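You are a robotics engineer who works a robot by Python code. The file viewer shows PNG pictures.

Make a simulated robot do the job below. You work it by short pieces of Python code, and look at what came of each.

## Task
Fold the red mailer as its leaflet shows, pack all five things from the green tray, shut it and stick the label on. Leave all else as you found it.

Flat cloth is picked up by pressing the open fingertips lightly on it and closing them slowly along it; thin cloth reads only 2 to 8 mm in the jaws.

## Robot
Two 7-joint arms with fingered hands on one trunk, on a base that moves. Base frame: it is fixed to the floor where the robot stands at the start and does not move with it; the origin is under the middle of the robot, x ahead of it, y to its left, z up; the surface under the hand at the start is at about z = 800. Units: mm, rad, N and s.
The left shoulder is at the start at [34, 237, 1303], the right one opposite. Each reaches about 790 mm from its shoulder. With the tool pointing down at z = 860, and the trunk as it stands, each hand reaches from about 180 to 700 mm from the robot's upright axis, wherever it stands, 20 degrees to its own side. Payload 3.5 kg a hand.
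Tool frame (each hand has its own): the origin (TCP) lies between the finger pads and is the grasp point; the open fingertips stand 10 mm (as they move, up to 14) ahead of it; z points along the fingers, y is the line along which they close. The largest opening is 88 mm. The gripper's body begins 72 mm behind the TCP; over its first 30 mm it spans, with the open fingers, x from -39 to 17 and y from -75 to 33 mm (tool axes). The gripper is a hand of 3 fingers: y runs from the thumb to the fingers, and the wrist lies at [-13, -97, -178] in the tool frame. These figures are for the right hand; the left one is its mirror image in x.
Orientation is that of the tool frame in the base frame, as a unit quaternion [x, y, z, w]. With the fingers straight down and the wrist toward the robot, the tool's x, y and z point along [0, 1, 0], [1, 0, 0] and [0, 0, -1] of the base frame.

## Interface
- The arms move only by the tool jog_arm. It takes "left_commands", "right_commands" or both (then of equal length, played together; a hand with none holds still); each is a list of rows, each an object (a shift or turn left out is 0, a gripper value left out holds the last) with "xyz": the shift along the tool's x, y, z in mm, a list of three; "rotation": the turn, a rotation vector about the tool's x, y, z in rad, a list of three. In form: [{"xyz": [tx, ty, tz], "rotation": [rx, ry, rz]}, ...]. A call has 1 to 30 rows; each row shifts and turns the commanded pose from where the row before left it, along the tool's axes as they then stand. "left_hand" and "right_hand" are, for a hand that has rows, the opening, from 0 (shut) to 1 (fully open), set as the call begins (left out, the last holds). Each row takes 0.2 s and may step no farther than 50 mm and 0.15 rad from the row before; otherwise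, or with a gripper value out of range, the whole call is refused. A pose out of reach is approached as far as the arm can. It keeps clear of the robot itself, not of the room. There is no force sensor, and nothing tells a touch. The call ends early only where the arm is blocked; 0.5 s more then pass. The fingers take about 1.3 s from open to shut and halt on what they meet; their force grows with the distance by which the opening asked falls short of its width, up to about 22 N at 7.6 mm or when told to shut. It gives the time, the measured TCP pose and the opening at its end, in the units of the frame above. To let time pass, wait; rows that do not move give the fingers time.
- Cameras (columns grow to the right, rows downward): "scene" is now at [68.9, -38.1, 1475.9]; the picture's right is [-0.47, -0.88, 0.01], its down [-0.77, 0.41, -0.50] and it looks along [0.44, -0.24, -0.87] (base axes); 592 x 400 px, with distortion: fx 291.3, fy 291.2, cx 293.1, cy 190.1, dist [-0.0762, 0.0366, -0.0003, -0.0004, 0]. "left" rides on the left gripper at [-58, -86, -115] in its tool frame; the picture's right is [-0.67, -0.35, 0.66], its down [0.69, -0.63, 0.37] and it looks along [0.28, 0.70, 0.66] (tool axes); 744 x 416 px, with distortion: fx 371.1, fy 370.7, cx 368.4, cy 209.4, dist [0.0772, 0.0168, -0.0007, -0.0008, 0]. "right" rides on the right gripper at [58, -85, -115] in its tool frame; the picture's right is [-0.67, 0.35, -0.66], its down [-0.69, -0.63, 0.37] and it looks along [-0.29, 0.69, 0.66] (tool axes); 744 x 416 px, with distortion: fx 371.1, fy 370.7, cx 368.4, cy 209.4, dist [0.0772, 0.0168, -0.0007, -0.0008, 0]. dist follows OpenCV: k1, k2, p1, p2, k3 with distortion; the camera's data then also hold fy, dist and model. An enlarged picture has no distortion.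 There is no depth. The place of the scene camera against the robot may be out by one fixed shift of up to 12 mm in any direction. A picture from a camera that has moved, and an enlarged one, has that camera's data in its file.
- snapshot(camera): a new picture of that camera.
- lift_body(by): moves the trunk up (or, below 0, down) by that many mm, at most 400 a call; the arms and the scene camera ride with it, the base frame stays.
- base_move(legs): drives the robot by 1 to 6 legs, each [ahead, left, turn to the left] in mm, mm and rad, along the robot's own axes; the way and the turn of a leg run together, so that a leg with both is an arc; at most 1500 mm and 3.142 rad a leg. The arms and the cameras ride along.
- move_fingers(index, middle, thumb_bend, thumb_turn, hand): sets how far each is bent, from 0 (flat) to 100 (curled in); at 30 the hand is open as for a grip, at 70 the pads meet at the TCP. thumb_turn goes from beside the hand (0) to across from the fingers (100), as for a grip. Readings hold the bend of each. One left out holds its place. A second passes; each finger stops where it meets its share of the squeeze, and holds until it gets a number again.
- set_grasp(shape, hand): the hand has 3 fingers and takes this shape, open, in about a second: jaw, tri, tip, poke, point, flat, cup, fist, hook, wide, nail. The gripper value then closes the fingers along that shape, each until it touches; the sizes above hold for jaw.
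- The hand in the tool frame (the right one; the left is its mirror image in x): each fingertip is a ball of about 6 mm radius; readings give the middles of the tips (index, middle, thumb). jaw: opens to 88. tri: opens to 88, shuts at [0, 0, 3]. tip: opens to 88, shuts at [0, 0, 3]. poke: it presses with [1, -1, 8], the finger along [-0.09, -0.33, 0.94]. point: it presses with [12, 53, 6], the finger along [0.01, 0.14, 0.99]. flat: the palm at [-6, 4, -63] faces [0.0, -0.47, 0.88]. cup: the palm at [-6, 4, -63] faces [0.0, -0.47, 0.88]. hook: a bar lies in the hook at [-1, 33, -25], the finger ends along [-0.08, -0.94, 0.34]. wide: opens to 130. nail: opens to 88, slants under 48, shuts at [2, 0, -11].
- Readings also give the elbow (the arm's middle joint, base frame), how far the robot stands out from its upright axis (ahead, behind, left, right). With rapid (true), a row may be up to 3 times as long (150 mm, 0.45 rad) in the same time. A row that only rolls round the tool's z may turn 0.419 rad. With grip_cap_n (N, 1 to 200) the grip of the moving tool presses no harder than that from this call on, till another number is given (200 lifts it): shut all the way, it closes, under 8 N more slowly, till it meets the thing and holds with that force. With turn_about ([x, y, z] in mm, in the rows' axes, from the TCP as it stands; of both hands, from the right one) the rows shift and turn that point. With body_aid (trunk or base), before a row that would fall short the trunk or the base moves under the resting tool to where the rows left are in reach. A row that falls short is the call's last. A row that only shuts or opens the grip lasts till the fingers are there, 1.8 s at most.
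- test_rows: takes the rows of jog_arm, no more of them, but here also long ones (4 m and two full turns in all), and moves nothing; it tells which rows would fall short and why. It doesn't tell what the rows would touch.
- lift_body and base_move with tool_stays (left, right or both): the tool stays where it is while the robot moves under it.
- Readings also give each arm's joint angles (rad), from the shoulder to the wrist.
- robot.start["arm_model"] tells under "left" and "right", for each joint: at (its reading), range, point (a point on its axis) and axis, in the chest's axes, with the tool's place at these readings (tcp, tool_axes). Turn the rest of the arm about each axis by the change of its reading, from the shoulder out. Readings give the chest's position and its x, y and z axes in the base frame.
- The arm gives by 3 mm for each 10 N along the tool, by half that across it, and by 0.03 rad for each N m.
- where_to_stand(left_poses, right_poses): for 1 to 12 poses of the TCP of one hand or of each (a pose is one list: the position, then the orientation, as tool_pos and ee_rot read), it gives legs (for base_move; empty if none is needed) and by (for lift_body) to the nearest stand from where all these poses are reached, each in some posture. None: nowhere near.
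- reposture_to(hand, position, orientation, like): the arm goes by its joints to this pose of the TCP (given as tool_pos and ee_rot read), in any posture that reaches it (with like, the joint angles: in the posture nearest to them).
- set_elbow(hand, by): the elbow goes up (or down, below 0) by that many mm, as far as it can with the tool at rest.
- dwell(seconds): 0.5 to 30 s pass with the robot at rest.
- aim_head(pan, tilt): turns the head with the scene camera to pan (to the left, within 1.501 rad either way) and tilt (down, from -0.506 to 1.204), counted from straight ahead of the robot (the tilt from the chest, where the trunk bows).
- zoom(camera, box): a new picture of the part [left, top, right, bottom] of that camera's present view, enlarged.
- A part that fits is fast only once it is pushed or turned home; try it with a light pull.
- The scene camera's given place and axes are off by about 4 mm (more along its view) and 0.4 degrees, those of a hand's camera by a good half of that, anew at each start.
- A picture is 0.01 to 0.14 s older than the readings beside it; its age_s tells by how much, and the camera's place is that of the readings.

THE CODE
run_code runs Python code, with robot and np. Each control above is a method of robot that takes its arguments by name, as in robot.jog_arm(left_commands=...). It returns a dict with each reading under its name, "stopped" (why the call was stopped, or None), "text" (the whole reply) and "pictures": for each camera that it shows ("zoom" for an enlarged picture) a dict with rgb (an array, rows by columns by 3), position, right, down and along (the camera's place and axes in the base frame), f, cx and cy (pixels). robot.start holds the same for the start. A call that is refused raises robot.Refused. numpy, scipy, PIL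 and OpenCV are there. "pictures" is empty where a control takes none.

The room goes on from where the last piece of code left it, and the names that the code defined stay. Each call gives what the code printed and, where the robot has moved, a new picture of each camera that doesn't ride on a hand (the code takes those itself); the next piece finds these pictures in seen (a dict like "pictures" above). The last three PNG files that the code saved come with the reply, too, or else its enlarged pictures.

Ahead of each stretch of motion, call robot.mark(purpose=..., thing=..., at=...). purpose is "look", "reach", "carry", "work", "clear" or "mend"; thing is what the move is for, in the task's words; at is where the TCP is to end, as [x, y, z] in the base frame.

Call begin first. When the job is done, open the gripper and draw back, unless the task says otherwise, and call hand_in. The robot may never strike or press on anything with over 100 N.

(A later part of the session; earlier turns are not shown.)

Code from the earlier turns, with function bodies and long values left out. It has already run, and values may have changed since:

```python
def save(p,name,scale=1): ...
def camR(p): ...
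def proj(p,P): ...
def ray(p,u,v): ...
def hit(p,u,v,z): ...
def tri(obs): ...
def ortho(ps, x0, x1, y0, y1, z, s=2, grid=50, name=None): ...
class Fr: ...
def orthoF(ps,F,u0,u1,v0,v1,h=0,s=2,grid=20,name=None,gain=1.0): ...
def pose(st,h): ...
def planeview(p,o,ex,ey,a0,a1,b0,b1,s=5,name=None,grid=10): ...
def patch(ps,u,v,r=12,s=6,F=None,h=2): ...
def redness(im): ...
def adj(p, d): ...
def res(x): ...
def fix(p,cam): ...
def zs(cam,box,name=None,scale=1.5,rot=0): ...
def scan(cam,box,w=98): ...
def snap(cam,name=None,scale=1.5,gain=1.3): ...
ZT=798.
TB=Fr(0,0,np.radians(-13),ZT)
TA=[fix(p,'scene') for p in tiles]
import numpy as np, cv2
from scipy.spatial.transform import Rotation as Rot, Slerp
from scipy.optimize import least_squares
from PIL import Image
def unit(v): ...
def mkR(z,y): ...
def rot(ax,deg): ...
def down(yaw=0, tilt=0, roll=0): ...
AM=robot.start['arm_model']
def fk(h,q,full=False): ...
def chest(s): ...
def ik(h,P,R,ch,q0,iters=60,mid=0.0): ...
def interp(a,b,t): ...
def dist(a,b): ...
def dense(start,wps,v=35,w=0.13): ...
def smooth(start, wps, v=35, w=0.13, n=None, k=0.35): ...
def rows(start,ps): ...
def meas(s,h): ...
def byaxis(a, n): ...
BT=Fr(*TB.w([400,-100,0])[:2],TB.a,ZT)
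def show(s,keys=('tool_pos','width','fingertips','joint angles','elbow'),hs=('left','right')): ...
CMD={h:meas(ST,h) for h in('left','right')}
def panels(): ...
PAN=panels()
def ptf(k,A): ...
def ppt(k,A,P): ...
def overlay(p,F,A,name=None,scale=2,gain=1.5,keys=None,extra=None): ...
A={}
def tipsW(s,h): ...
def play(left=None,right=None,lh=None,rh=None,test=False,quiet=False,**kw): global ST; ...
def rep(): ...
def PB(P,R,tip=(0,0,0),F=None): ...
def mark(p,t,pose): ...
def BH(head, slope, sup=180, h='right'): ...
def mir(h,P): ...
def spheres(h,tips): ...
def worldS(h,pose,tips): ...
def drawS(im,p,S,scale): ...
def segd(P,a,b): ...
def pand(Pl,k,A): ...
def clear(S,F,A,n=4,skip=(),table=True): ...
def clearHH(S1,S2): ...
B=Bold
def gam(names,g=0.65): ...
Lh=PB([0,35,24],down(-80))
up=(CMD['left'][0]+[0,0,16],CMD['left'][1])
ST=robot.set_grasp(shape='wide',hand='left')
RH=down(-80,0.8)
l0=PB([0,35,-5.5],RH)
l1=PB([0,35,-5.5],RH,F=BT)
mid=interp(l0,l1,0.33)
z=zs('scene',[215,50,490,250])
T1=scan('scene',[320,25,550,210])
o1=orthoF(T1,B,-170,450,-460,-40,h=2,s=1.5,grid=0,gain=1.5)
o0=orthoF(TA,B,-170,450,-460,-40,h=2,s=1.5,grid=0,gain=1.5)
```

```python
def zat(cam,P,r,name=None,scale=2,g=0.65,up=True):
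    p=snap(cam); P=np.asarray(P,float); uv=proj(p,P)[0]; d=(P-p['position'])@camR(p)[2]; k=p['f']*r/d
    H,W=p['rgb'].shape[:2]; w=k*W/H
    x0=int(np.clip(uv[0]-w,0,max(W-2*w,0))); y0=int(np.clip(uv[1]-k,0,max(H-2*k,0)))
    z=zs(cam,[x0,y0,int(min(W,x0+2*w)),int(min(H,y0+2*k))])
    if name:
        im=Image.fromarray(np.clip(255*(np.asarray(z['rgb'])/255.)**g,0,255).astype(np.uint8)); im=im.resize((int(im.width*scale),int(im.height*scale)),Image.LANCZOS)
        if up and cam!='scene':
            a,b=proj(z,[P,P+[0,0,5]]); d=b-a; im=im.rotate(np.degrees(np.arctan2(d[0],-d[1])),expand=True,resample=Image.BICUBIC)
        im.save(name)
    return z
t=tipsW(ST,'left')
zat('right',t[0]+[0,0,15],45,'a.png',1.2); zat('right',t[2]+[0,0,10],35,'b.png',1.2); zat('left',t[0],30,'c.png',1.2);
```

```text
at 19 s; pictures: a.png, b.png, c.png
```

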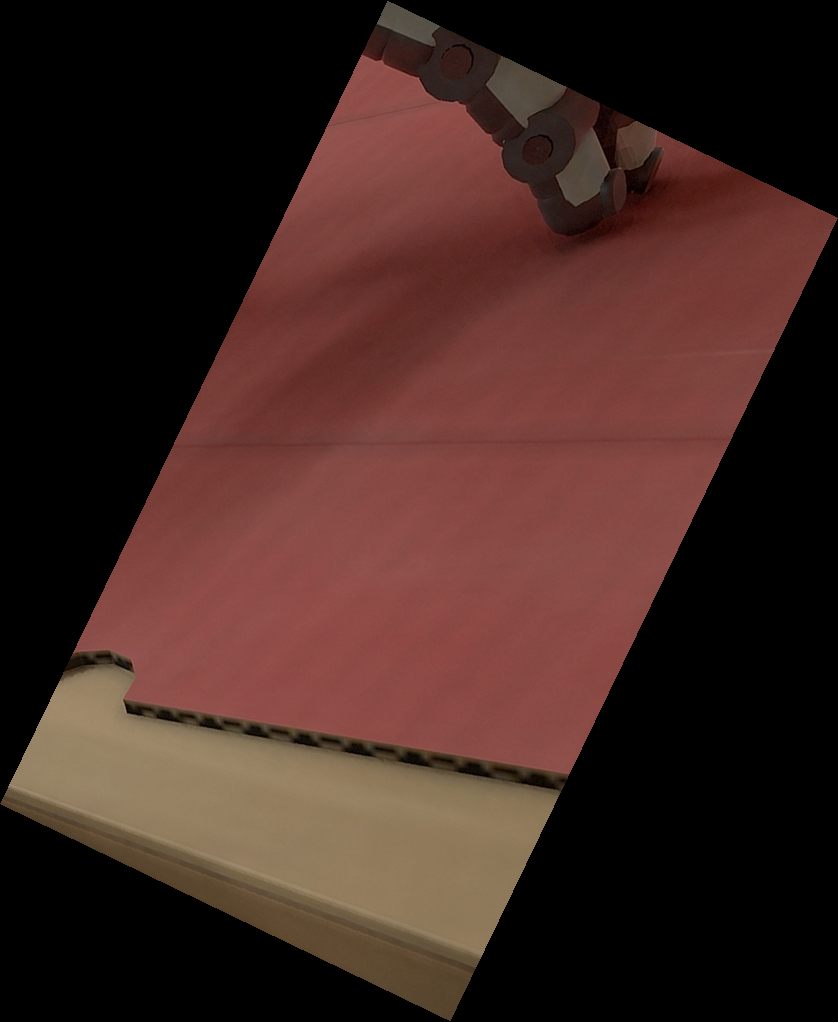

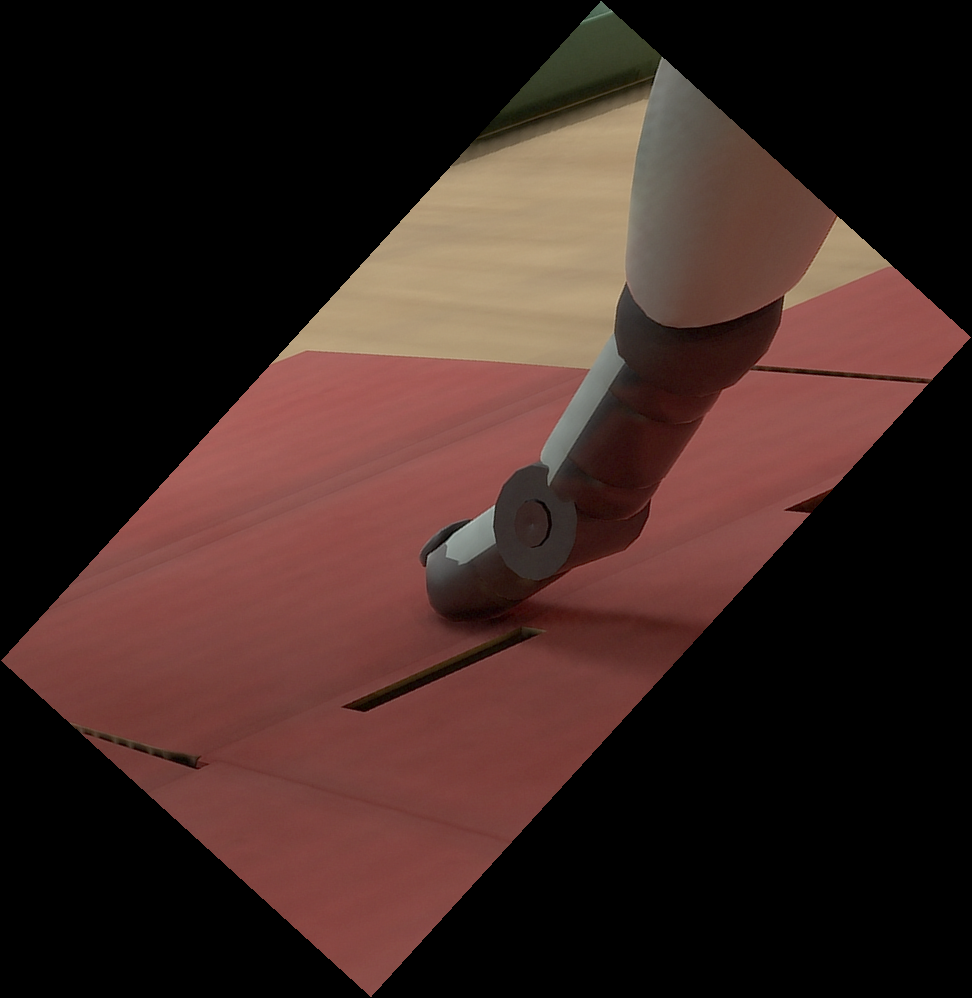

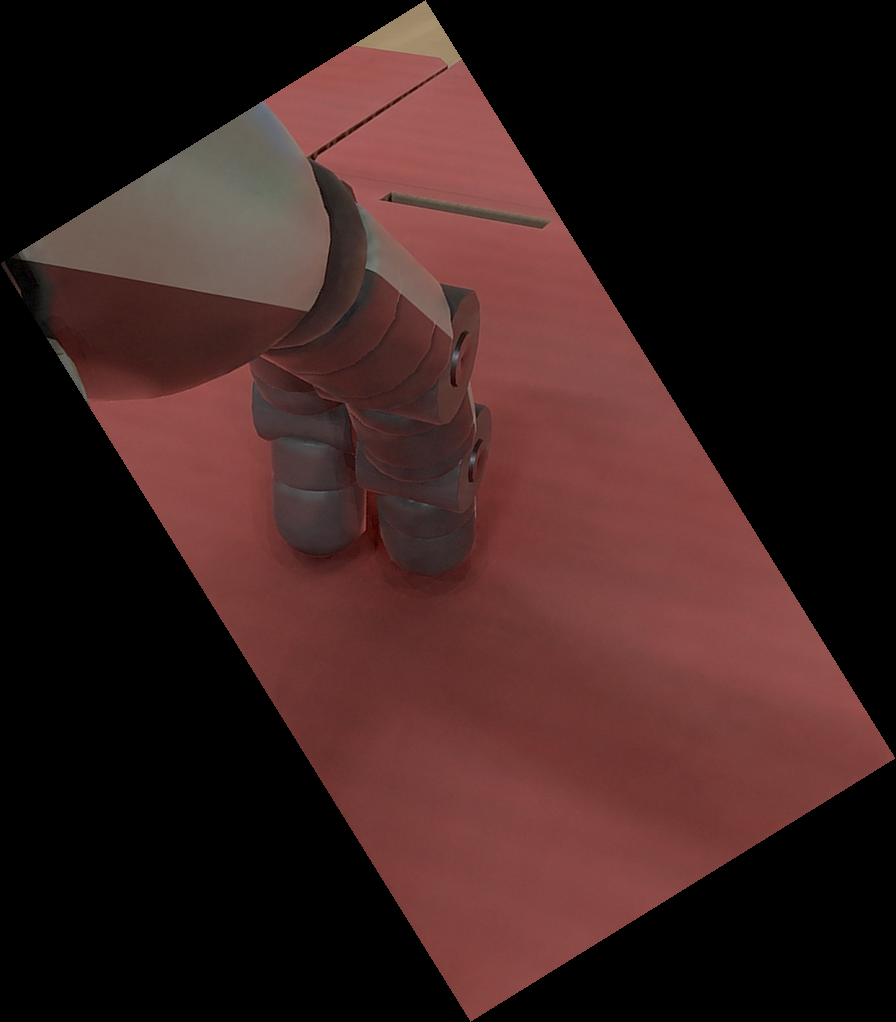

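```python
B=Fr(*B.w([-1.5,3.5,0])[:2],B.a,ZT)
robot.mark(purpose='mend',thing='red mailer',at=[float(x) for x in CMD['left'][0].round(1)])
ST=robot.move_fingers(index=0,middle=0,hand='left'); rep()
t=tipsW(ST,'left'); zat('scene',t[0]+[0,30,20],60,'a.png',1.5); zat('right',t[0]+[0,0,15],55,'b.png',1.2);
```

```text
left B [-11.8  62.6  -2. ] err [0.4 0.5 3.5] rot [ 0.6 -0.   0.1] w 137.6 bend [0.0, 1.0, 0.0, 100.0]
    tips [[-10.6, -19.2, 19.7], [8.6, -23.0, 17.2], [-21.8, 132.6, 10.2]] tool [[-10.4, 81.2, -21.4], [8.1, 87.7, -18.8], [0.2, -70.7, -12.5]] 
    q [0.972, 0.195, -1.094, 1.311, 1.253, -1.042, 0.08] elb [290. 229. 207.]
right B [-240.8   -4.    50.3] err [-1.8  0.6  1.6] rot [-0.  -0.   0.1] w 87.5 bend [30.0, 30.0, 30.0, 97.0]
    tips [[-231.7, -1.6, 2.1], [-241.7, 8.0, 1.1], [-244.3, -7.1, 100.4]] tool [[5.3, 48.8, 2.4], [-8.5, 49.8, 3.1], [-0.6, -50.3, 0.9]] 
    q [-0.288, 1.449, -0.906, 2.302, 1.15, 0.271, 2.358] elb [   3. -536.  338.]
at 20 s; pictures: scene, a.png, b.png
```

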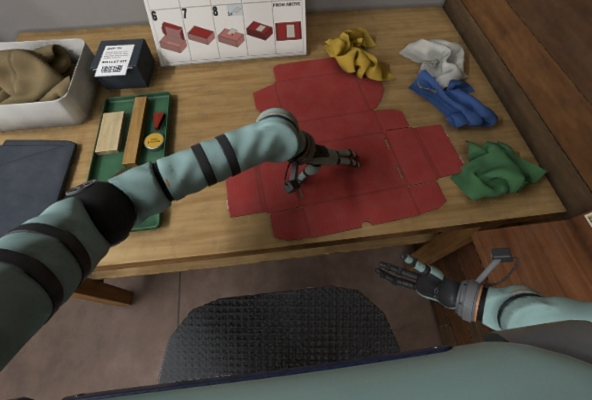

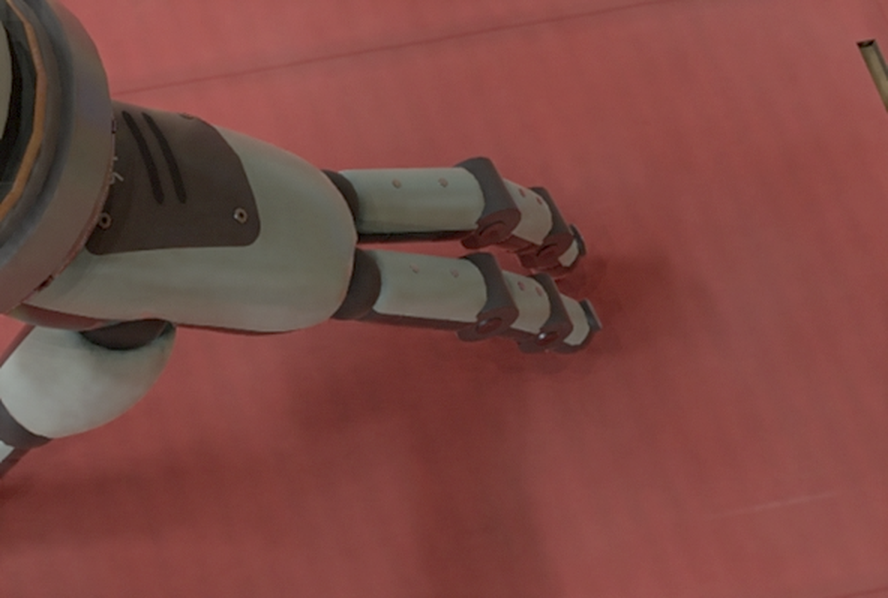

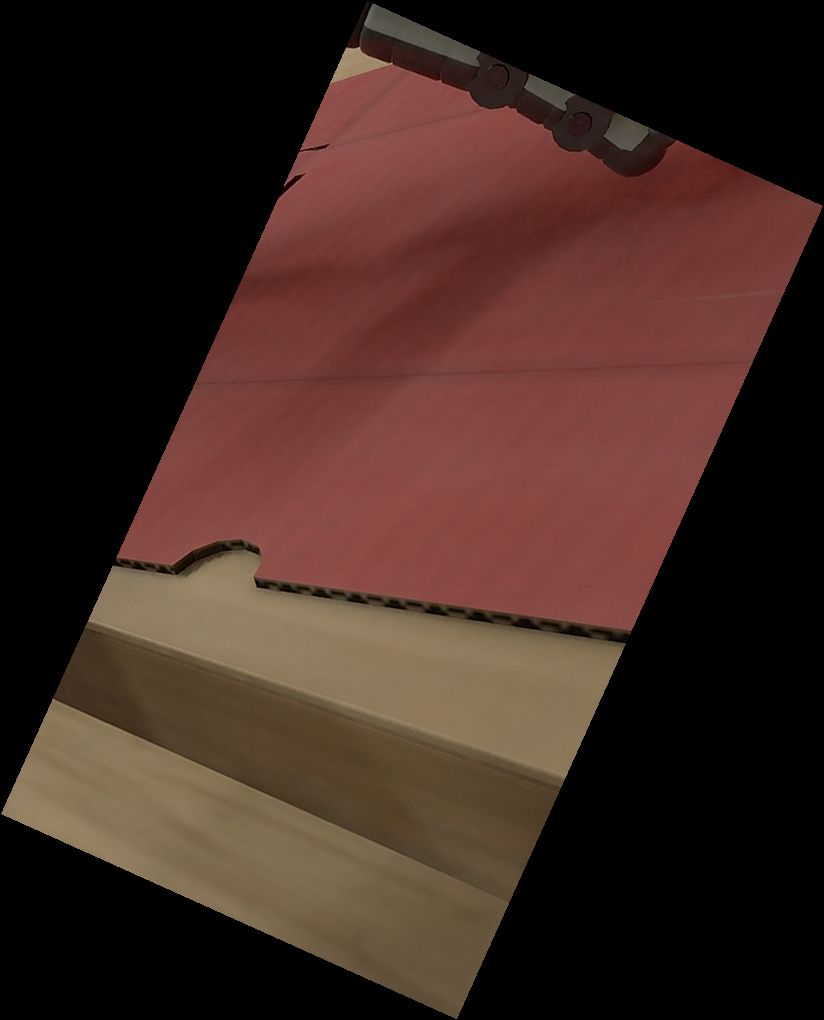

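```python
def about(pose,P,ax,deg):
    R=rot(ax,deg); P=np.asarray(P,float); return (P+R@(pose[0]-P),R@pose[1])
c=CMD['left']; t=tipsW(ST,'left')
l0=about(c,t[2],c[1][:,0],4.2); l0=(l0[0]+[0,0,-2],l0[1])
print(B.l(l0[0]+np.array(ST['left_fingertips'])@l0[1].T))
def carry(pose,F0,F1): return (F1.w(F0.l(pose[0])),F1.R@F0.R.T@pose[1])
l1=carry(l0,B,BT); mark('work','red mailer',l1)
s=play(left=dense(c,[l0+(3,)])+[l0]+smooth(l0,[interp(l0,l1,0.25)],n=4))
z=zs('scene',[215,50,490,250]); overlay(z,B,A,'a.png',2)
```

```text
[[-11.036 -19.543   3.878]
 [  8.175 -23.19    0.897]
 [-22.119 132.583   4.002]]
left B [-22.3  83.7  -8.5] err [-0.6 -2.3  4.2] rot [ 0.2 -0.1  0.2] w 139.9 bend [0.0, 0.0, 0.0, 100.0]
    tips [[-26.1, -0.2, 10.2], [-1.2, -7.9, 7.7], [-30.0, 153.2, 8.6]] tool [[-13.8, 81.5, -23.8], [10.0, 92.3, -21.9], [0.8, -70.9, -12.7]] 
    q [0.967, 0.241, -1.119, 1.375, 1.279, -1.115, 0.117] elb [292. 241. 208.]
right B [-240.7   -4.1   50.2] err [-1.7  0.5  1.5] rot [-0.  -0.   0.1] w 87.5 bend [30.0, 30.0, 30.0, 97.0]
    tips [[-231.6, -1.6, 2.0], [-241.5, 7.9, 1.0], [-244.2, -7.2, 100.3]] tool [[5.3, 48.8, 2.4], [-8.5, 49.8, 3.1], [-0.6, -50.3, 0.9]] 
    q [-0.288, 1.449, -0.906, 2.3, 1.148, 0.271, 2.358] elb [   1. -535.  335.]
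at 23 s; pictures: scene, a.png
```

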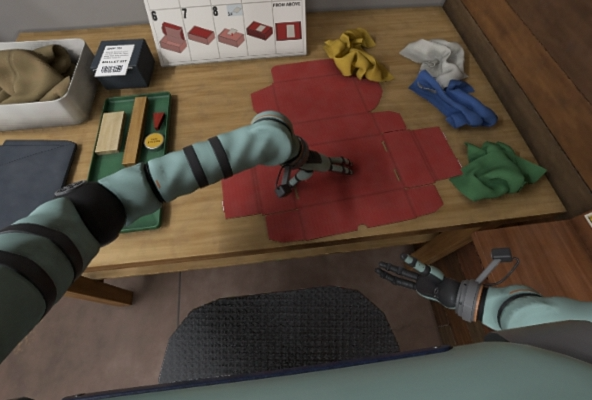

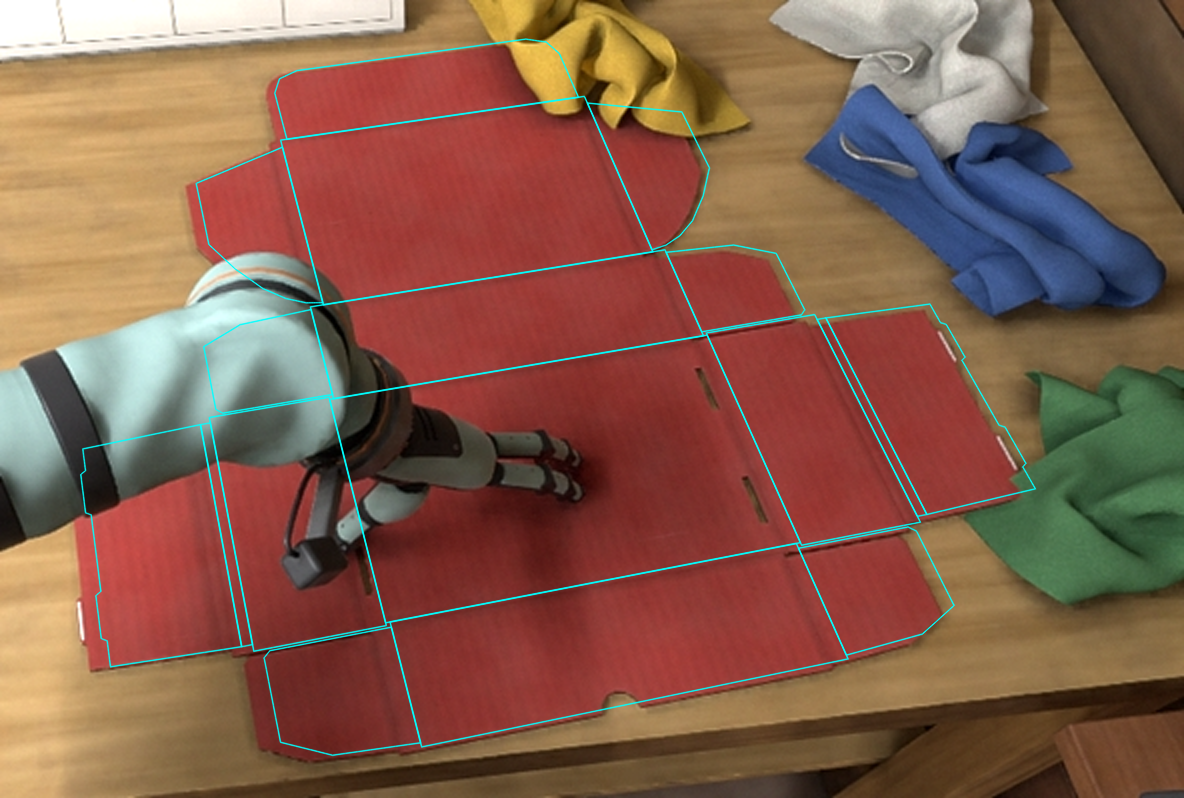

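```python
def redm(p):
    im=cv2.GaussianBlur(np.asarray(p['rgb']).astype(np.float32),(0,0),0.8); return (im[...,0]-im[...,1])/(im.sum(2)+20)
def samp(im,uv):
    uv=np.asarray(uv,np.float32); return cv2.remap(im,uv[...,0].reshape(1,-1),uv[...,1].reshape(1,-1),cv2.INTER_LINEAR,borderValue=np.nan).reshape(uv.shape[:-1])
def fitbox(ps,F,A,free=(),pose=True,keys=None,win=(12,6,3),verbose=True):
    ps=[ps] if isinstance(ps,dict) else ps; RM=[redm(p) for p in ps]; A=dict(A)
    E=[]
    for k,P in PAN.items():
        if keys is not None and k not in keys: continue
        c=P.mean(0)
        for a,b in zip(P,np.roll(P,-1,0)):
            L=np.linalg.norm(b-a)
            if L<12: continue
            t=(b-a)/L; n=np.array([t[1],-t[0],0]); n*=np.sign(n@((a+b)/2-c))
            for s_ in np.arange(5,L-4,5): E.append((k,a+t*s_+[0,0,1],t,n))
    ks=sorted(set(e[0] for e in E)); idx={k:np.array([i for i,e in enumerate(E) if e[0]==k]) for k in ks}
    P0=np.array([e[1] for e in E]); Tt=np.array([e[2] for e in E]); Nn=np.array([e[3] for e in E])
    def un(x):
        F2=Fr(x[0],x[1],x[2]/200,F.o[2]) if pose else F; A2=dict(A); A2.update({k:v for k,v in zip(free,x[3:])}); return F2,A2
    def W(x,Q):
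        F2,A2=un(x); o=np.zeros_like(Q)
        for k in ks: o[idx[k]]=F2.w(ppt(k,A2,Q[idx[k]]))
        return o
    x=np.r_[F.o[0],F.o[1],F.a*200,[A.get(k,0) for k in free]]; x0=x.copy()
    for w in win:
        M=[]
        a_,b_,c_=W(x,P0),W(x,P0+Tt),W(x,P0+Nn)
        for p,rm in zip(ps,RM):
            u0,u1,u2=proj(p,a_),proj(p,b_),proj(p,c_); tt=u1-u0; tt/=np.linalg.norm(tt,axis=1)[:,None]+1e-9; nn=np.c_[tt[:,1],-tt[:,0]]; nn*=np.sign(((u2-u0)*nn).sum(1))[:,None]
            ppm=p['f']/((a_-p['position'])@camR(p)[2]); ds=np.linspace(-w-1.5,w+1.5,61)
            v=samp(rm,u0[:,None]+nn[:,None]*(ppm[:,None]*ds)[...,None])
            for i in np.where(np.isfinite(v).all(1)&(ppm>0))[0]:
                r=v[i]>0.22
                if r[:4].all() and not r[-4:].any() and (np.diff(r.astype(int))!=0).sum()==1 and 0.05<v[i][-2:].mean()<0.2:
                    j=np.argmin(r); th=(v[i][:3].mean()+v[i][-3:].mean())/2; j=np.argmax(v[i]<th)
                    d=ds[j-1]+(ds[j]-ds[j-1])*(v[i][j-1]-th)/(v[i][j-1]-v[i][j]+1e-9); M.append((p,i,u0[i]+nn[i]*ppm[i]*d,nn[i]/ppm[i]))
        G=[(p,np.array([m[1] for m in M if m[0] is p]),np.array([m[2] for m in M if m[0] is p]),np.array([m[3] for m in M if m[0] is p])) for p in ps]
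        def f(x):
            Q=W(x,P0); return np.concatenate([((proj(p,Q[i])-u)*n).sum(1) for p,i,u,n in G if len(i)]+[(x-x0)*0.02])
        r=least_squares(f,x,loss='soft_l1',f_scale=0.7); x=r.x
    F2,A2=un(x)
    if verbose: print('fit n',len(M),'med',np.median(np.abs(r.fun)).round(2),'TB',TB.l(F2.o).round(1)[:2],'ang',round(np.degrees(F2.a-TB.a),2),{k:round(A2[k],1) for k in free})
    return F2,A2
B,_=fitbox(z,B,A)
overlay(z,B,A,'a.png',2)
zs('scene',[440,190,592,345],'b.png',2); gam('b')
```

```text
Traceback (most recent call last):
  File "code30", line 45, in <module>
    B,_=fitbox(z,B,A)
        ~~~~~~^^^^^^^
  File "code30", line 32, in fitbox
    v=samp(rm,u0[:,None]+nn[:,None]*(ppm[:,None]*ds)[...,None])
  File "code30", line 5, in samp
    uv=np.asarray(uv,np.float32); return cv2.remap(im,uv[...,0].reshape(1,-1),uv[...,1].reshape(1,-1),cv2.INTER_LINEAR,borderValue=np.nan).reshape(uv.shape[:-1])
                                         ~~~~~~~~~^^^^^^^^^^^^^^^^^^^^^^^^^^^^^^^^^^^^^^^^^^^^^^^^^^^^^^^^^^^^^^^^^^^^^^^^^^^^^^^^^^^^^^^^
cv2.error: OpenCV(4.12.0) /io/opencv/modules/imgproc/src/imgwarp.cpp:1713: error: (-215:Assertion failed) dst.cols < SHRT_MAX && dst.rows < SHRT_MAX && src.cols < SHRT_MAX && src.rows < SHRT_MAX in function 'remap'
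at 23 s; pictures: none, as the robot has not moved
```

```python
def samp(im,uv):
    uv=np.asarray(uv,np.float32); return cv2.remap(im,np.ascontiguousarray(uv[...,0]),np.ascontiguousarray(uv[...,1]),cv2.INTER_LINEAR,borderValue=np.nan)
rm=redm(z); print(rm[200,330],rm[100,50],rm[300,200],rm[200,120],rm[250,560])
B,_=fitbox(z,B,A)
overlay(z,B,A,'a.png',2)
zs('scene',[440,190,592,345],'b.png',2); gam('b')
```

```text
0.33330846 0.08101478 0.32779834 -0.03545748 -0.13907196
fit n 282 med 0.48 TB [ 448.3 -175.6] ang 5.13 {}
at 23 s; pictures: a.png, b.png
```

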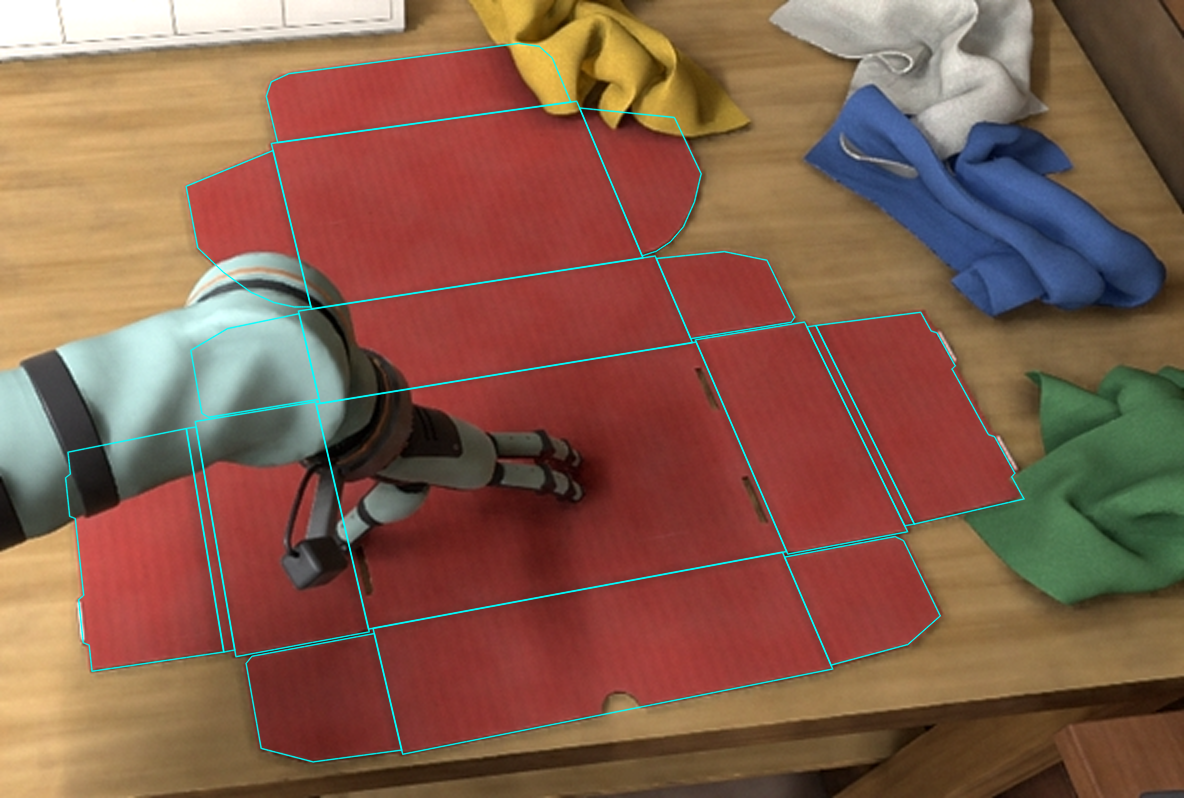

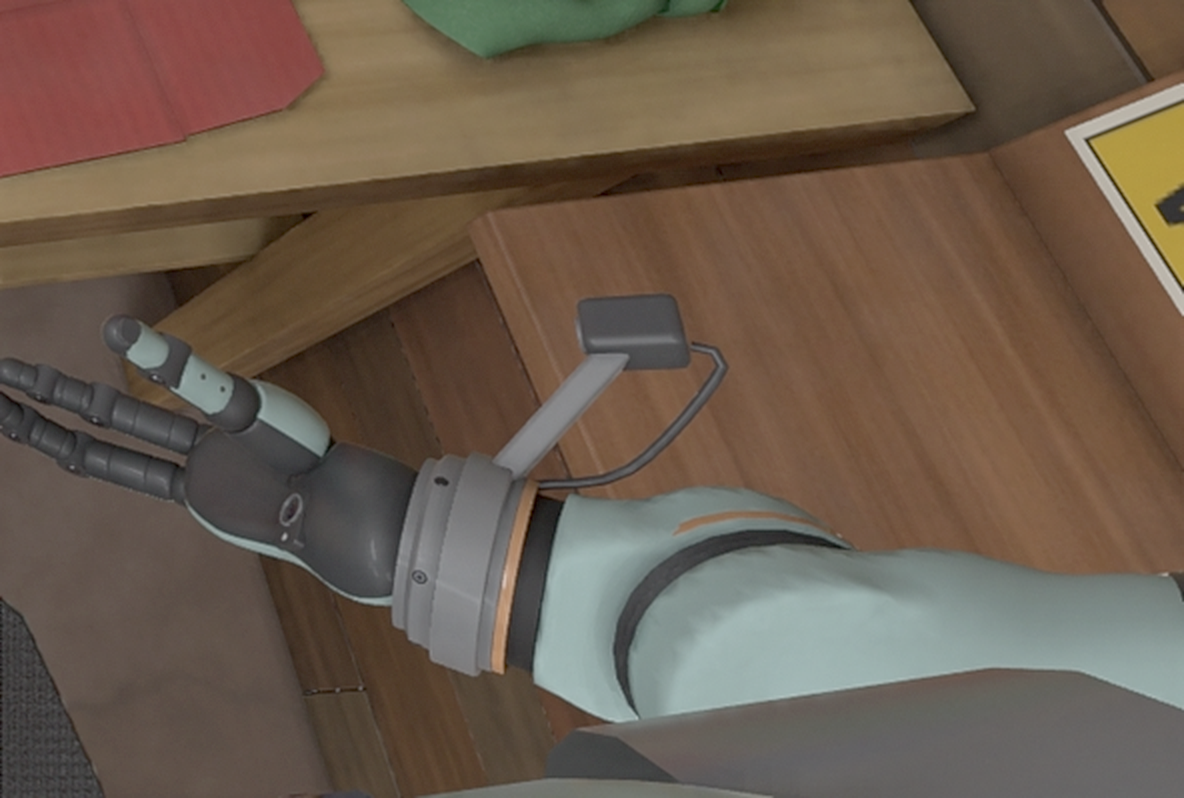

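```python
def sim(h,ps,tips,F,A,every=3,skip=(),other=None,n=3,q=None):
    q=np.array(ST[h+'_joint angles']) if q is None else q
    for i,p_ in enumerate(ps):
        q,e,r,pts=ik(h,p_[0],p_[1],chest(ST),q)
        if i%every==0 or i==len(ps)-1:
            Ai=A[i] if isinstance(A,list) else A; Fi=F[i] if isinstance(F,list) else F
            S=worldS(h,p_,tips)+[(pts[5]+(pts[3]-pts[5])*f,48,'fore') for f in(.2,.4,.6,.8,1)]
            o=''
            if other is not None: o=clearHH(S,other[min(i,len(other)-1)] if isinstance(other[0],list) else other)
            print(i,q.round(2),'e%.0f'%e,'elb',TB.l(pts[3]).round(0),'wr',TB.l(pts[5]).round(0),clear(S,Fi,Ai,n,skip),o)
    return q
LTs=[[-10.4,81.2,-21.4],[8.1,87.7,-18.8],[0.2,-70.7,-12.5]]
RTs=[[10.4,81.2,-21.4],[-8.1,87.7,-18.8],[-0.6,-50.3,0.9]]
FD=unit([0,0.8,0.55])
LM=np.array(LTs[1])+2.5*FD; RM_=np.array(RTs[1])+2.5*FD
BT=Fr(*TB.w([318,-90,0])[:2],TB.a,ZT)
RL1=down(-30,-35); RR1=BH(62,50,65)
La=PB([90,238,18],RL1,LM); Ra=PB([94,-207,18],RR1,RM_)
c=CMD['left']
pl=smooth(c,[(c[0]+[0,0,35],c[1]),PB([60,170,60],down(-45,-25),LM),La],n=20)
c=CMD['right']
pr=smooth(c,[PB([-150,-120,70],BH(55,38,150),RM_),PB([40,-200,70],BH(60,48,85),RM_),Ra],n=20)
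play(left=pl,right=pr,test=True)
sim('left',pl,LTs,B,A); sim('right',pr,RTs,B,A)
Lc=PB([77.4,238,4.5],RL1,LM); Rc=PB([82,-198,4.5],RR1,RM_)
sim('left',smooth(Lc,[carry(Lc,B,BT)],n=6),LTs,BT,A,n=2);sim('right',smooth(Rc,[carry(Rc,B,BT)],n=6),RTs,BT,A,n=4);
```

```text
right hand would fall short: row 7 (row 7: joint 3, 7 at its end (1 is at the shoulder); short by 9.0 mm and 0.052 rad; another posture of the arm reaches the last pose; with body_aid the robot looks for a place from which the rows are in reach)
left fingertips at the last pose, as now bent (base frame): [[505.0, -61.0, 826.0], [523.0, -49.0, 820.0], [409.0, 28.0, 906.0]]
right fingertips at the last pose, as now bent (base frame): [[418.0, -472.0, 821.0], [417.0, -483.0, 812.0], [323.0, -488.0, 845.0]]
0 [ 0.97  0.24 -1.12  1.38  1.29 -1.12  0.12] e0 elb [293. 244. 209.] wr [416. -14. 181.] [('base:middleT', 1), ('table:middleT', 3), ('base:indexT', 4)] 
3 [ 1.01  0.33 -1.1   1.53  1.32 -1.27  0.37] e0 elb [303. 265. 225.] wr [413.  -0. 219.] [('base:middleT', 29), ('table:middleT', 31), ('base:indexT', 32)] 
6 [ 1.04  0.42 -1.1   1.63  1.36 -1.42  0.63] e0 elb [309. 288. 239.] wr [411.  19. 240.] [('base:middleT', 36), ('table:middleT', 38), ('base:indexT', 40)] 
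9 [ 1.07  0.5  -1.11  1.71  1.44 -1.55  0.86] e0 elb [314. 309. 256.] wr [412.  39. 259.] [('base:middleT', 42), ('table:middleT', 44), ('outL:middleT', 47)] 
12 [ 1.11  0.58 -1.12  1.75  1.54 -1.67  1.05] e0 elb [317. 328. 274.] wr [417.  58. 274.] [('outL:middleT', 46), ('table:middleT', 48), ('outL:indexT', 51)] 
15 [ 1.13  0.63 -1.14  1.72  1.64 -1.74  1.19] e0 elb [318. 341. 287.] wr [433.  77. 276.] [('outL:middleT', 38), ('topL:middleT', 38), ('earBL:middleT', 39)] 
18 [ 1.13  0.65 -1.16  1.61  1.72 -1.77  1.24] e0 elb [317. 344. 288.] wr [459.  96. 259.] [('table:middleT', 15), ('inL:middleT', 18), ('inL:indexT', 19)] 
19 [ 1.13  0.65 -1.16  1.59  1.73 -1.77  1.25] e0 elb [317. 345. 288.] wr [463.  99. 256.] [('table:middleT', 12), ('inL:indexT', 16), ('inL:middleT', 17)] 
0 [-0.22  1.52 -0.94  2.3   1.08  0.28  2.43] e0 elb [  20. -540.  352.] wr [ 109. -369.  139.] [('table:indexT', 45), ('table:index2', 49), ('table:middleT', 59)] 
3 [ 0.08  1.85 -1.03  2.34  0.64  0.36  2.81] e0 elb [  63. -537.  447.] wr [ 171. -417.  210.] [('table:middleT', 28), ('table:middle2', 35), ('front:middleT', 37)] 
6 [ 1.67  1.86 -2.54  2.17  0.17  0.48  2.97] e4 elb [  90. -528.  474.] wr [ 230. -451.  235.] [('earFR:middleT', 54), ('front:middleT', 56), ('table:middleT', 56)] 
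9 [ 1.72  1.74 -2.49  1.98 -0.    0.6   2.88] e0 elb [ 127. -521.  477.] wr [ 288. -476.  243.] [('outR:middleT', 58), ('earFR:middleT', 59), ('table:middleT', 60)] 
12 [ 1.65  1.6  -2.4   1.77 -0.07  0.7   2.64] e0 elb [ 167. -510.  470.] wr [ 342. -493.  243.] [('outR:middleT', 59), ('topR:middleT', 60), ('table:middleT', 61)] 
15 [ 1.56  1.46 -2.3   1.54 -0.14  0.79  2.38] e0 elb [ 204. -497.  453.] wr [ 393. -505.  236.] [('topR:middleT', 55), ('outR:middleT', 55), ('inR:middleT', 55)] 
18 [ 1.36  1.24 -2.15  1.17 -0.17  0.95  2.03] e0 elb [ 249. -472.  398.] wr [ 447. -516.  195.] [('table:middleT', 19), ('outR:middleT', 20), ('inR:middleT', 20)] 
19 [ 1.33  1.2  -2.14  1.1  -0.18  0.98  1.98] e0 elb [ 255. -466.  387.] wr [ 455. -517.  188.] [('table:middleT', 12), ('earBR:middleT', 15), ('outR:middleT', 17)] 
0 [ 1.03  0.67 -1.11  1.7   1.67 -1.82  1.29] e0 elb [300. 359. 266.] wr [438. 108. 243.] [('table:middleT', -2), ('table:indexT', 4)] 
3 [ 0.91  0.88 -1.11  2.01  1.64 -1.81  1.32] e0 elb [261. 420. 270.] wr [375. 158. 243.] [('table:middleT', -2), ('table:indexT', 4)] 
5 [ 0.84  0.98 -1.1   2.14  1.61 -1.78  1.31] e0 elb [238. 447. 276.] wr [345. 182. 243.] [('inL:middleT', -2), ('table:middleT', -2)] 
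0 [ 0.94  1.33 -1.49  1.3  -0.72  0.87  2.34] e0 elb [ 199. -501.  353.] wr [ 424. -499.  174.] [('table:middleT', -2), ('table:middle2', 5), ('table:indexT', 13), ('table:index2', 19)] 
3 [ 0.85  1.53 -1.54  1.81 -0.69  0.45  2.57] e0 elb [ 150. -525.  386.] wr [ 328. -447.  174.] [('table:middleT', -2), ('table:middle2', 5), ('table:indexT', 13), ('earBR:indexT', 16)] 
5 [ 0.83  1.59 -1.61  2.   -0.71  0.25  2.67] e0 elb [ 136. -530.  397.] wr [ 283. -422.  174.] [('outR:middleT', -2), ('table:middleT', -2), ('earBR:middleT', -1), ('topR:middleT', 1)]
at 23 s; pictures: scene
```

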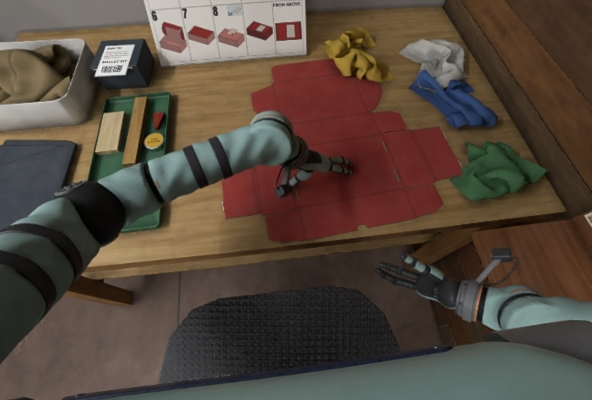

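```python
def fkW(h,q):
    cp,cR=chest(ST); p,Q=fk(h,q); return (cp+cR@p,cR@Q)
def jpath(h,start,target,qt_seed,n,lift=40,q0=None):
    q0=np.array(ST[h+'_joint angles']) if q0 is None else q0
    qt,e,r,_=ik(h,target[0],target[1],chest(ST),qt_seed); print('target q',qt.round(2),e,r)
    a=fkW(h,q0); b=fkW(h,qt); d0=start[0]-a[0]; r0=Rot.from_matrix(start[1]@a[1].T).as_rotvec(); d1=target[0]-b[0]; r1=Rot.from_matrix(target[1]@b[1].T).as_rotvec()
    sp=np.ones(n); sp[0]=.6; sp[-1]=.45; T=np.cumsum(sp)/sp.sum(); out=[]
    for t in T:
        p,R=fkW(h,q0+(qt-q0)*t)
        out.append((p+d0*(1-t)+d1*t+np.array([0,0,lift*np.sin(np.pi*t)]),Rot.from_rotvec(r0*(1-t)+r1*t).as_matrix()@R))
    print('max step',np.max([dist(a,b) for a,b in zip([start]+out,out)],axis=0).round(3))
    return out
pr=jpath('right',CMD['right'],Ra,[0.6,1.1,-0.8,1.1,2.0,-1.0,-0.3],20,lift=45)
play(left=pl,right=pr,test=True)
sim('right',pr,RTs,B,A,every=2);
```

```text
target q [ 0.64  1.14 -0.75  1.09  2.44 -1.28  0.01] 0.012953174960396354 0.00370181831425681
max step [21.7    0.156]
every row is in reach
left fingertips at the last pose, as now bent (base frame): [[505.0, -61.0, 826.0], [523.0, -49.0, 820.0], [409.0, 28.0, 906.0]]
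right fingertips at the last pose, as now bent (base frame): [[418.0, -472.0, 821.0], [418.0, -483.0, 812.0], [323.0, -488.0, 845.0]]
0 [-0.26  1.44 -0.89  2.26  1.16  0.21  2.33] e0 elb [   8. -536.  332.] wr [ 108. -364.  124.] [('table:indexT', 46), ('table:index2', 50), ('table:middleT', 60)] 
2 [-0.23  1.43 -0.78  2.18  1.18  0.01  2.22] e0 elb [  14. -536.  328.] wr [ 146. -384.  123.] [('table:indexT', 6), ('table:index2', 10), ('table:middleT', 20)] 
4 [-0.02  1.48 -0.91  2.1   1.15 -0.07  2.15] e0 elb [  49. -539.  338.] wr [ 186. -403.  126.] [('table:index1', -8), ('table:index2', -8), ('table:middle2', -8)] 
6 [ 0.46  1.55 -1.38  2.01  1.26 -0.02  1.95] e0 elb [ 105. -536.  364.] wr [ 228. -421.  132.] [('table:index1', -8), ('table:middle1', -8), ('table:index2', -8)] 
8 [ 1.14  1.49 -2.12  1.89  1.06  0.14  2.03] e0 elb [ 175. -516.  400.] wr [ 270. -439.  140.] [('table:index1', -8), ('table:middle1', -8), ('table:index2', -8)] 
10 [ 1.42  1.36 -2.44  1.75  0.81  0.28  2.16] e0 elb [ 220. -492.  419.] wr [ 311. -457.  148.] [('inR:index1', -9), ('table:index1', -8), ('table:middle1', -8)] 
12 [ 1.51  1.27 -2.54  1.6   0.55  0.41  2.24] e0 elb [ 245. -474.  424.] wr [ 350. -473.  157.] [('table:middle1', -8), ('inR:middle1', -8), ('table:index2', -8)] 
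14 [ 1.52  1.22 -2.53  1.45  0.34  0.57  2.22] e0 elb [ 257. -464.  422.] wr [ 387. -488.  166.] [('inR:index2', -8), ('table:index2', -8), ('table:middle2', -8)] 
16 [ 1.5   1.17 -2.5   1.29  0.21  0.76  2.08] e0 elb [ 266. -456.  414.] wr [ 420. -502.  175.] [('inR:middle2', -8), ('table:middle2', -8), ('table:indexT', -6)] 
18 [ 1.45  1.14 -2.42  1.13  0.09  0.96  1.88] e0 elb [ 272. -451.  402.] wr [ 449. -515.  185.] [('table:middleT', 5), ('inR:middleT', 10), ('topR:middleT', 11)] 
19 [ 1.44  1.13 -2.4   1.09  0.07  1.01  1.82] e0 elb [ 273. -450.  399.] wr [ 455. -517.  188.] [('table:middleT', 12), ('earBR:middleT', 15), ('outR:middleT', 17)]
at 23 s; pictures: scene
```

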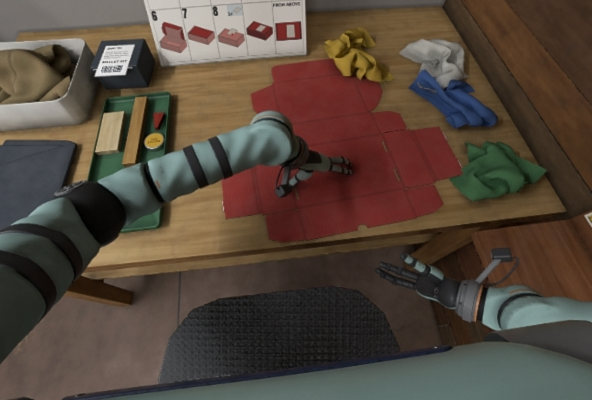

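```python
def branches(h,pose,n=14):
    out=[]; rg=np.array(AM[h]['range'])
    seeds=[[0.4,1.0,-0.6,1.5,2.2,-1.2,x] for x in(-1,0.5,2)]+[[0.6,1.2,-1.2,1.5,-0.7,1.0,x] for x in(-2,0,2.3)]+[[0.2,1.2,-0.8,2.0,0.8,-0.8,x] for x in(0,2)]
    for q0 in seeds:
        q,e,r,pts=ik(h,pose[0],pose[1],chest(ST),q0,mid=0.15)
        if e<2 and r<1 and not any(np.abs(q-o[0]).max()<0.5 for o in out): out.append((q,TB.l(pts[3]).round(0)))
    return out
C={'a':PB([135,-110,8],BH(90,24,180),RM_,BT),'a75':PB([135,-110,8],BH(75,24,180),RM_,BT),'b':PB([111,-110,47],BH(90,20,150),RM_,BT),'c':PB([53,-110,54],BH(90,15,100),RM_,BT),
'ear':PB([30,-110,40],BH(90,20,90),RM_,BT),'e':PB([-135,-90,-8],BH(65,22,180),RM_,BT),'e2':PB([-50,-90,55],BH(65,22,120),RM_,BT),'f':PB([-55,-235,-8],BH(30,25,180),RM_,BT),'pull':carry(Rc,B,BT)}
for k,p_ in C.items():
    print(k)
    for q,el in branches('right',p_): print('    ',q.round(2),el)
```

```text
a
     [ 0.49  0.9  -0.53  1.35  2.63 -1.48  1.92] [ 175. -454.  219.]
     [ 0.65  1.06 -0.92  1.36 -0.96  1.28 -2.18] [ 196. -473.  267.]
a75
     [ 0.32  0.97 -0.49  1.59  2.48 -1.06  1.92] [ 130. -476.  219.]
     [ 0.47  1.13 -0.8   1.6  -0.86  0.88 -1.93] [ 153. -494.  265.]
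b
     [ 0.3   0.96 -0.38  1.57  2.66 -1.49  1.46] [ 126. -475.  217.]
     [ 0.41  1.12 -0.65  1.58 -1.04  1.32 -2.63] [ 143. -496.  260.]
     [ 1.32  1.27 -2.07  1.59 -0.    1.17  2.95] [ 242. -477.  396.]
c
     [ 0.01  0.92 -0.25  1.67  2.69 -1.56  0.48] [  51. -476.  200.]
     [ 0.78  1.39 -1.55  1.7  -0.29  1.15  2.12] [ 165. -516.  345.]
ear
     [-0.04  1.01 -0.32  1.74  2.62 -1.42  0.22] [  39. -491.  219.]
     [ 0.72  1.42 -1.53  1.77 -0.33  1.02  2.  ] [ 153. -521.  346.]
e
     [-0.61  1.25 -0.48  2.26 -0.51  0.43 -2.51] [ -66. -516.  313.]
     [-0.75  0.95 -0.2   2.25  2.3  -0.7   1.47] [-133. -467.  274.]
     [-0.73  1.01 -0.25  2.25 -1.09  0.63 -2.09] [-121. -479.  283.]
     [ 0.19  1.54 -1.5   2.29  0.72  0.6   2.53] [  65. -540.  352.]
     [ 0.05  1.53 -1.33  2.29 -2.21 -0.55 -0.23] [  49. -541.  350.]
e2
     [-0.61  1.09 -0.21  2.35  2.21 -0.58  0.64] [ -85. -497.  281.]
     [-0.63  1.03 -0.17  2.34 -1.32  0.65 -2.75] [ -96. -487.  271.]
     [ 0.23  1.61 -1.33  2.38  0.74  0.45  1.71] [  72. -541.  375.]
f
     [-0.85  0.91  0.02  2.18 -0.74  0.31 -1.97] [-152. -459.  289.]
     [-0.84  0.73  0.12  2.18  2.17 -0.48  1.73] [-172. -423.  259.]
     [-0.35  1.63 -0.89  2.21 -1.54 -0.83 -0.3 ] [  17. -543.  387.]
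     [-0.21  1.66 -1.05  2.21  1.18  0.88  2.38] [  30. -543.  390.]
pull
     [ 0.04  1.41 -0.59  1.97  1.94 -0.64  0.31] [  64. -535.  322.]
     [ 1.18  1.56 -2.04  1.99  0.    0.2   2.03] [ 164. -520.  417.]
at 23 s; pictures: none, as the robot has not moved
```

```python
def jpath2(h,start,wps,n,q0=None):
    # wps: list of (pose, seed); joint-space spline through them
    from scipy.interpolate import CubicSpline
    q0=np.array(ST[h+'_joint angles']) if q0 is None else q0; Q=[q0]
    for p_,sd in wps:
        q,e,r,_=ik(h,p_[0],p_[1],chest(ST),Q[-1] if sd is None else sd); Q.append(q); print('  wp',q.round(2),round(e,1),round(r,1))
    Ps=[start]+[w[0] for w in wps]; d=np.r_[0,np.cumsum([max(dist(a,b)[0]/35,dist(a,b)[1]/0.13) for a,b in zip(Ps,Ps[1:])])]; d/=d[-1]
    cs=CubicSpline(d,np.array(Q),bc_type='natural')
    a=fkW(h,q0); b=fkW(h,Q[-1]); tg=Ps[-1]; d0=start[0]-a[0]; r0=Rot.from_matrix(start[1]@a[1].T).as_rotvec(); d1=tg[0]-b[0]; r1=Rot.from_matrix(tg[1]@b[1].T).as_rotvec()
    fine=[]
    for t in np.linspace(0,1,121):
        p,R=fkW(h,cs(t)); fine.append((p+d0*(1-t)+d1*t,Rot.from_rotvec(r0*(1-t)+r1*t).as_matrix()@R))
    c=np.r_[0,np.cumsum([max(dist(a,b)[0]/38,dist(a,b)[1]/0.135) for a,b in zip(fine,fine[1:])])]
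    n=max(n,int(np.ceil(c[-1]+1))); sp=np.ones(n); sp[0]=.6; sp[-1]=.45; out=[]
    for x in np.cumsum(sp)/sp.sum()*c[-1]:
        j=int(np.clip(np.searchsorted(c,x-1e-9),1,120)); out.append(interp(fine[j-1],fine[j],np.clip((x-c[j-1])/(c[j]-c[j-1]),0,1)))
    return out
Ra=PB([94,-207,22],RR1,RM_)
pr=jpath2('right',CMD['right'],[(PB([-150,-110,20],BH(62,48,160),RM_),[-0.3,1.4,-0.6,2.2,1.3,-0.35,1.9]),(PB([-20,-170,55],BH(66,52,105),RM_),[0.2,1.3,-0.6,1.7,2.0,-0.9,0.8]),(Ra,[0.6,1.1,-0.7,1.1,2.4,-1.3,0])],20)
print(len(pr)); sim('right',pr,ST['right_fingertips'],B,A,every=2)
play(right=pr+[carry(Rc,B,BT),PB([135,-210,30],BH(80,35,125),RM_,BT),C['a']],test=True)
```

```text
wp [-0.13  1.67 -0.49  2.23  2.18 -0.45  1.72] 0.0 0.0
  wp [ 0.23  1.48 -0.5   1.81  2.34 -1.05  0.89] 0.0 0.0
  wp [ 0.62  1.13 -0.7   1.1   2.41 -1.31  0.04] 0.0 0.0
20
0 [-0.26  1.47 -0.87  2.28  1.21  0.2   2.36] e0 elb [  11. -538.  339.] wr [ 113. -367.  132.] [('table:indexT', 38), ('table:index2', 42), ('table:middleT', 49)] 
2 [ 0.09  1.64 -1.05  2.27  1.27  0.06  2.43] e0 elb [  62. -542.  385.] wr [ 173. -392.  166.] [('table:indexT', -1), ('table:index2', 1), ('table:middleT', 8)] 
4 [ 1.59  1.67 -2.53  2.23  0.65  0.23  2.97] e0 elb [ 143. -520.  464.] wr [ 230. -409.  214.] [('front:middleT', 32), ('table:middleT', 33), ('front:middle2', 34)] 
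6 [ 1.66  1.64 -2.54  2.2   0.45  0.29  2.97] e22 elb [ 154. -515.  469.] wr [ 252. -406.  223.] [('front:middleT', 67), ('front:middle2', 68), ('table:middleT', 69)] 
8 [ 1.7   1.62 -2.54  2.1   0.17  0.45  2.97] e27 elb [ 161. -512.  474.] wr [ 280. -424.  227.] [('front:middleT', 85), ('front:middle2', 86), ('table:middleT', 87)] 
10 [ 1.77  1.6  -2.54  1.99 -0.09  0.58  2.97] e18 elb [ 165. -509.  480.] wr [ 311. -445.  241.] [('front:middleT', 84), ('earFR:middleT', 86), ('table:middleT', 86)] 
12 [ 1.82  1.58 -2.54  1.91 -0.29  0.6   2.97] e1 elb [ 172. -504.  487.] wr [ 337. -455.  257.] [('outR:middleT', 70), ('earFR:middleT', 70), ('base:middleT', 70)] 
14 [ 1.64  1.51 -2.37  1.71 -0.26  0.67  2.69] e0 elb [ 194. -500.  465.] wr [ 371. -478.  240.] [('outR:middleT', 48), ('table:middleT', 50), ('outR:middle2', 53)] 
16 [ 1.46  1.39 -2.2   1.45 -0.24  0.79  2.38] e0 elb [ 219. -491.  432.] wr [ 410. -502.  217.] [('outR:middleT', 27), ('topR:middleT', 28), ('table:middleT', 29)] 
18 [ 1.32  1.26 -2.08  1.17 -0.26  0.94  2.09] e0 elb [ 244. -476.  394.] wr [ 447. -516.  196.] [('inR:middleT', 10), ('topR:middleT', 10), ('outR:middleT', 11)] 
19 [ 1.3   1.23 -2.06  1.11 -0.27  0.98  2.03] e0 elb [ 249. -471.  386.] wr [ 455. -517.  192.] [('inR:middleT', 6), ('topR:middleT', 6), ('outR:middleT', 8)] 
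right hand would fall short: row 6, 7, 8, 9, 10, 11, 12, 13, 14, 23 (row 6: joint 3, 7 at its end (1 is at the shoulder); short by 18.0 mm and 0.105 rad; another posture of the arm reaches the last pose; with body_aid the robot looks for a place from which the rows are in reach)
right fingertips at the last pose, as now bent (base frame): [[410.0, -290.0, 852.0], [397.0, -286.0, 851.0], [400.0, -314.0, 948.0]]
at 23 s; pictures: scene
```

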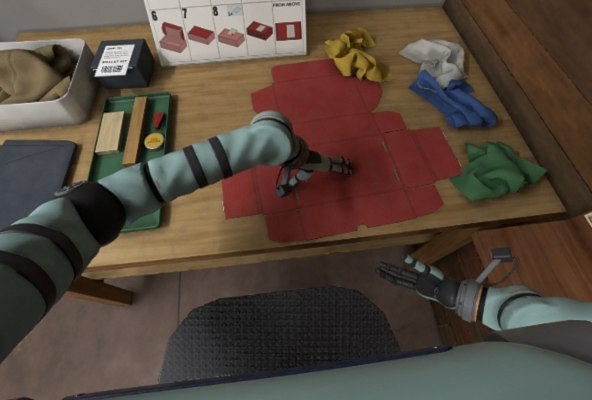

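```python
c=CMD['left']
La=PB([90,238,20],RL1,LM)
pl=smooth(c,[(c[0]+[0,0,35],c[1]),PB([60,170,55],down(-45,-25),LM),La],n=12)
c=CMD['right']; Ru=(c[0]+TB.R@[30,-25,85],c[1]); pr=smooth(c,[(c[0]+[0,0,50],c[1]),Ru],n=12)
play(left=pl,right=pr,test=True)
Rh=PB([80,-215,75],RR1,RM_)
q1,*_=ik('right',*Ru,chest(ST),ST['right_joint angles']); q2,*_=ik('right',*Rh,chest(ST),[0.5,1.2,-0.6,1.3,2.4,-1.3,0.05]); print(q1.round(2),q2.round(2))
for t in np.linspace(0,1,7):
    p_=fkW('right',q1+(q2-q1)*t); print(clear(worldS('right',p_,ST['right_fingertips']),B,A,2))
mark('reach','red mailer',La)
s=play(left=pl,right=pr)
```

```text
every row is in reach
left fingertips at the last pose, as now bent (base frame): [[505.0, -61.0, 828.0], [523.0, -49.0, 822.0], [409.0, 28.0, 908.0]]
right fingertips at the last pose, as now bent (base frame): [[193.0, -284.0, 885.0], [184.0, -273.0, 884.0], [181.0, -288.0, 983.0]]
[-0.28  1.82 -0.78  2.47  1.14  0.41  2.57] [ 0.57  1.25 -0.61  1.26  2.44 -1.36  0.15]
[('table:index2', 83), ('table:indexT', 83)]
[('front:middleT', 25), ('table:middleT', 27)]
[('earFR:middleT', -2), ('table:middleT', 0)]
[('table:middleT', -6), ('inR:middle2', -5)]
[('inR:middleT', -2), ('table:middleT', 0)]
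[('inR:middleT', 21), ('table:middleT', 23)]
[('inR:middleT', 59), ('topR:middleT', 60)]
left B [ 13.1 274.1  59. ] err [-0.5  1.4  1.8] rot [ 0.1 -0.2  0. ] w 137.1 bend [0.0, 0.0, 0.0, 100.0]
    tips [[75.9, 227.8, 30.2], [89.8, 240.8, 20.8], [-31.6, 299.8, 109.7]] tool [[-8.9, 80.1, -20.7], [9.3, 90.0, -16.1], [0.1, -71.3, -12.1]] 
    q [1.152, 0.668, -1.18, 1.623, 1.74, -1.766, 1.264] elb [318. 349. 294.]
right B [-209.2  -43.3  135.3] err [-0.8  0.2  1.6] rot [-0.  -0.  -0.2] w 87.5 bend [30.0, 30.0, 30.0, 97.0]
    tips [[-200.1, -40.9, 87.1], [-210.1, -31.3, 86.1], [-212.7, -46.5, 185.4]] tool [[5.3, 48.8, 2.4], [-8.5, 49.8, 3.1], [-0.6, -50.3, 0.9]] 
    q [-0.321, 1.834, -0.752, 2.485, 1.155, 0.426, 2.543] elb [  47. -537.  442.]
at 26 s; pictures: scene
```

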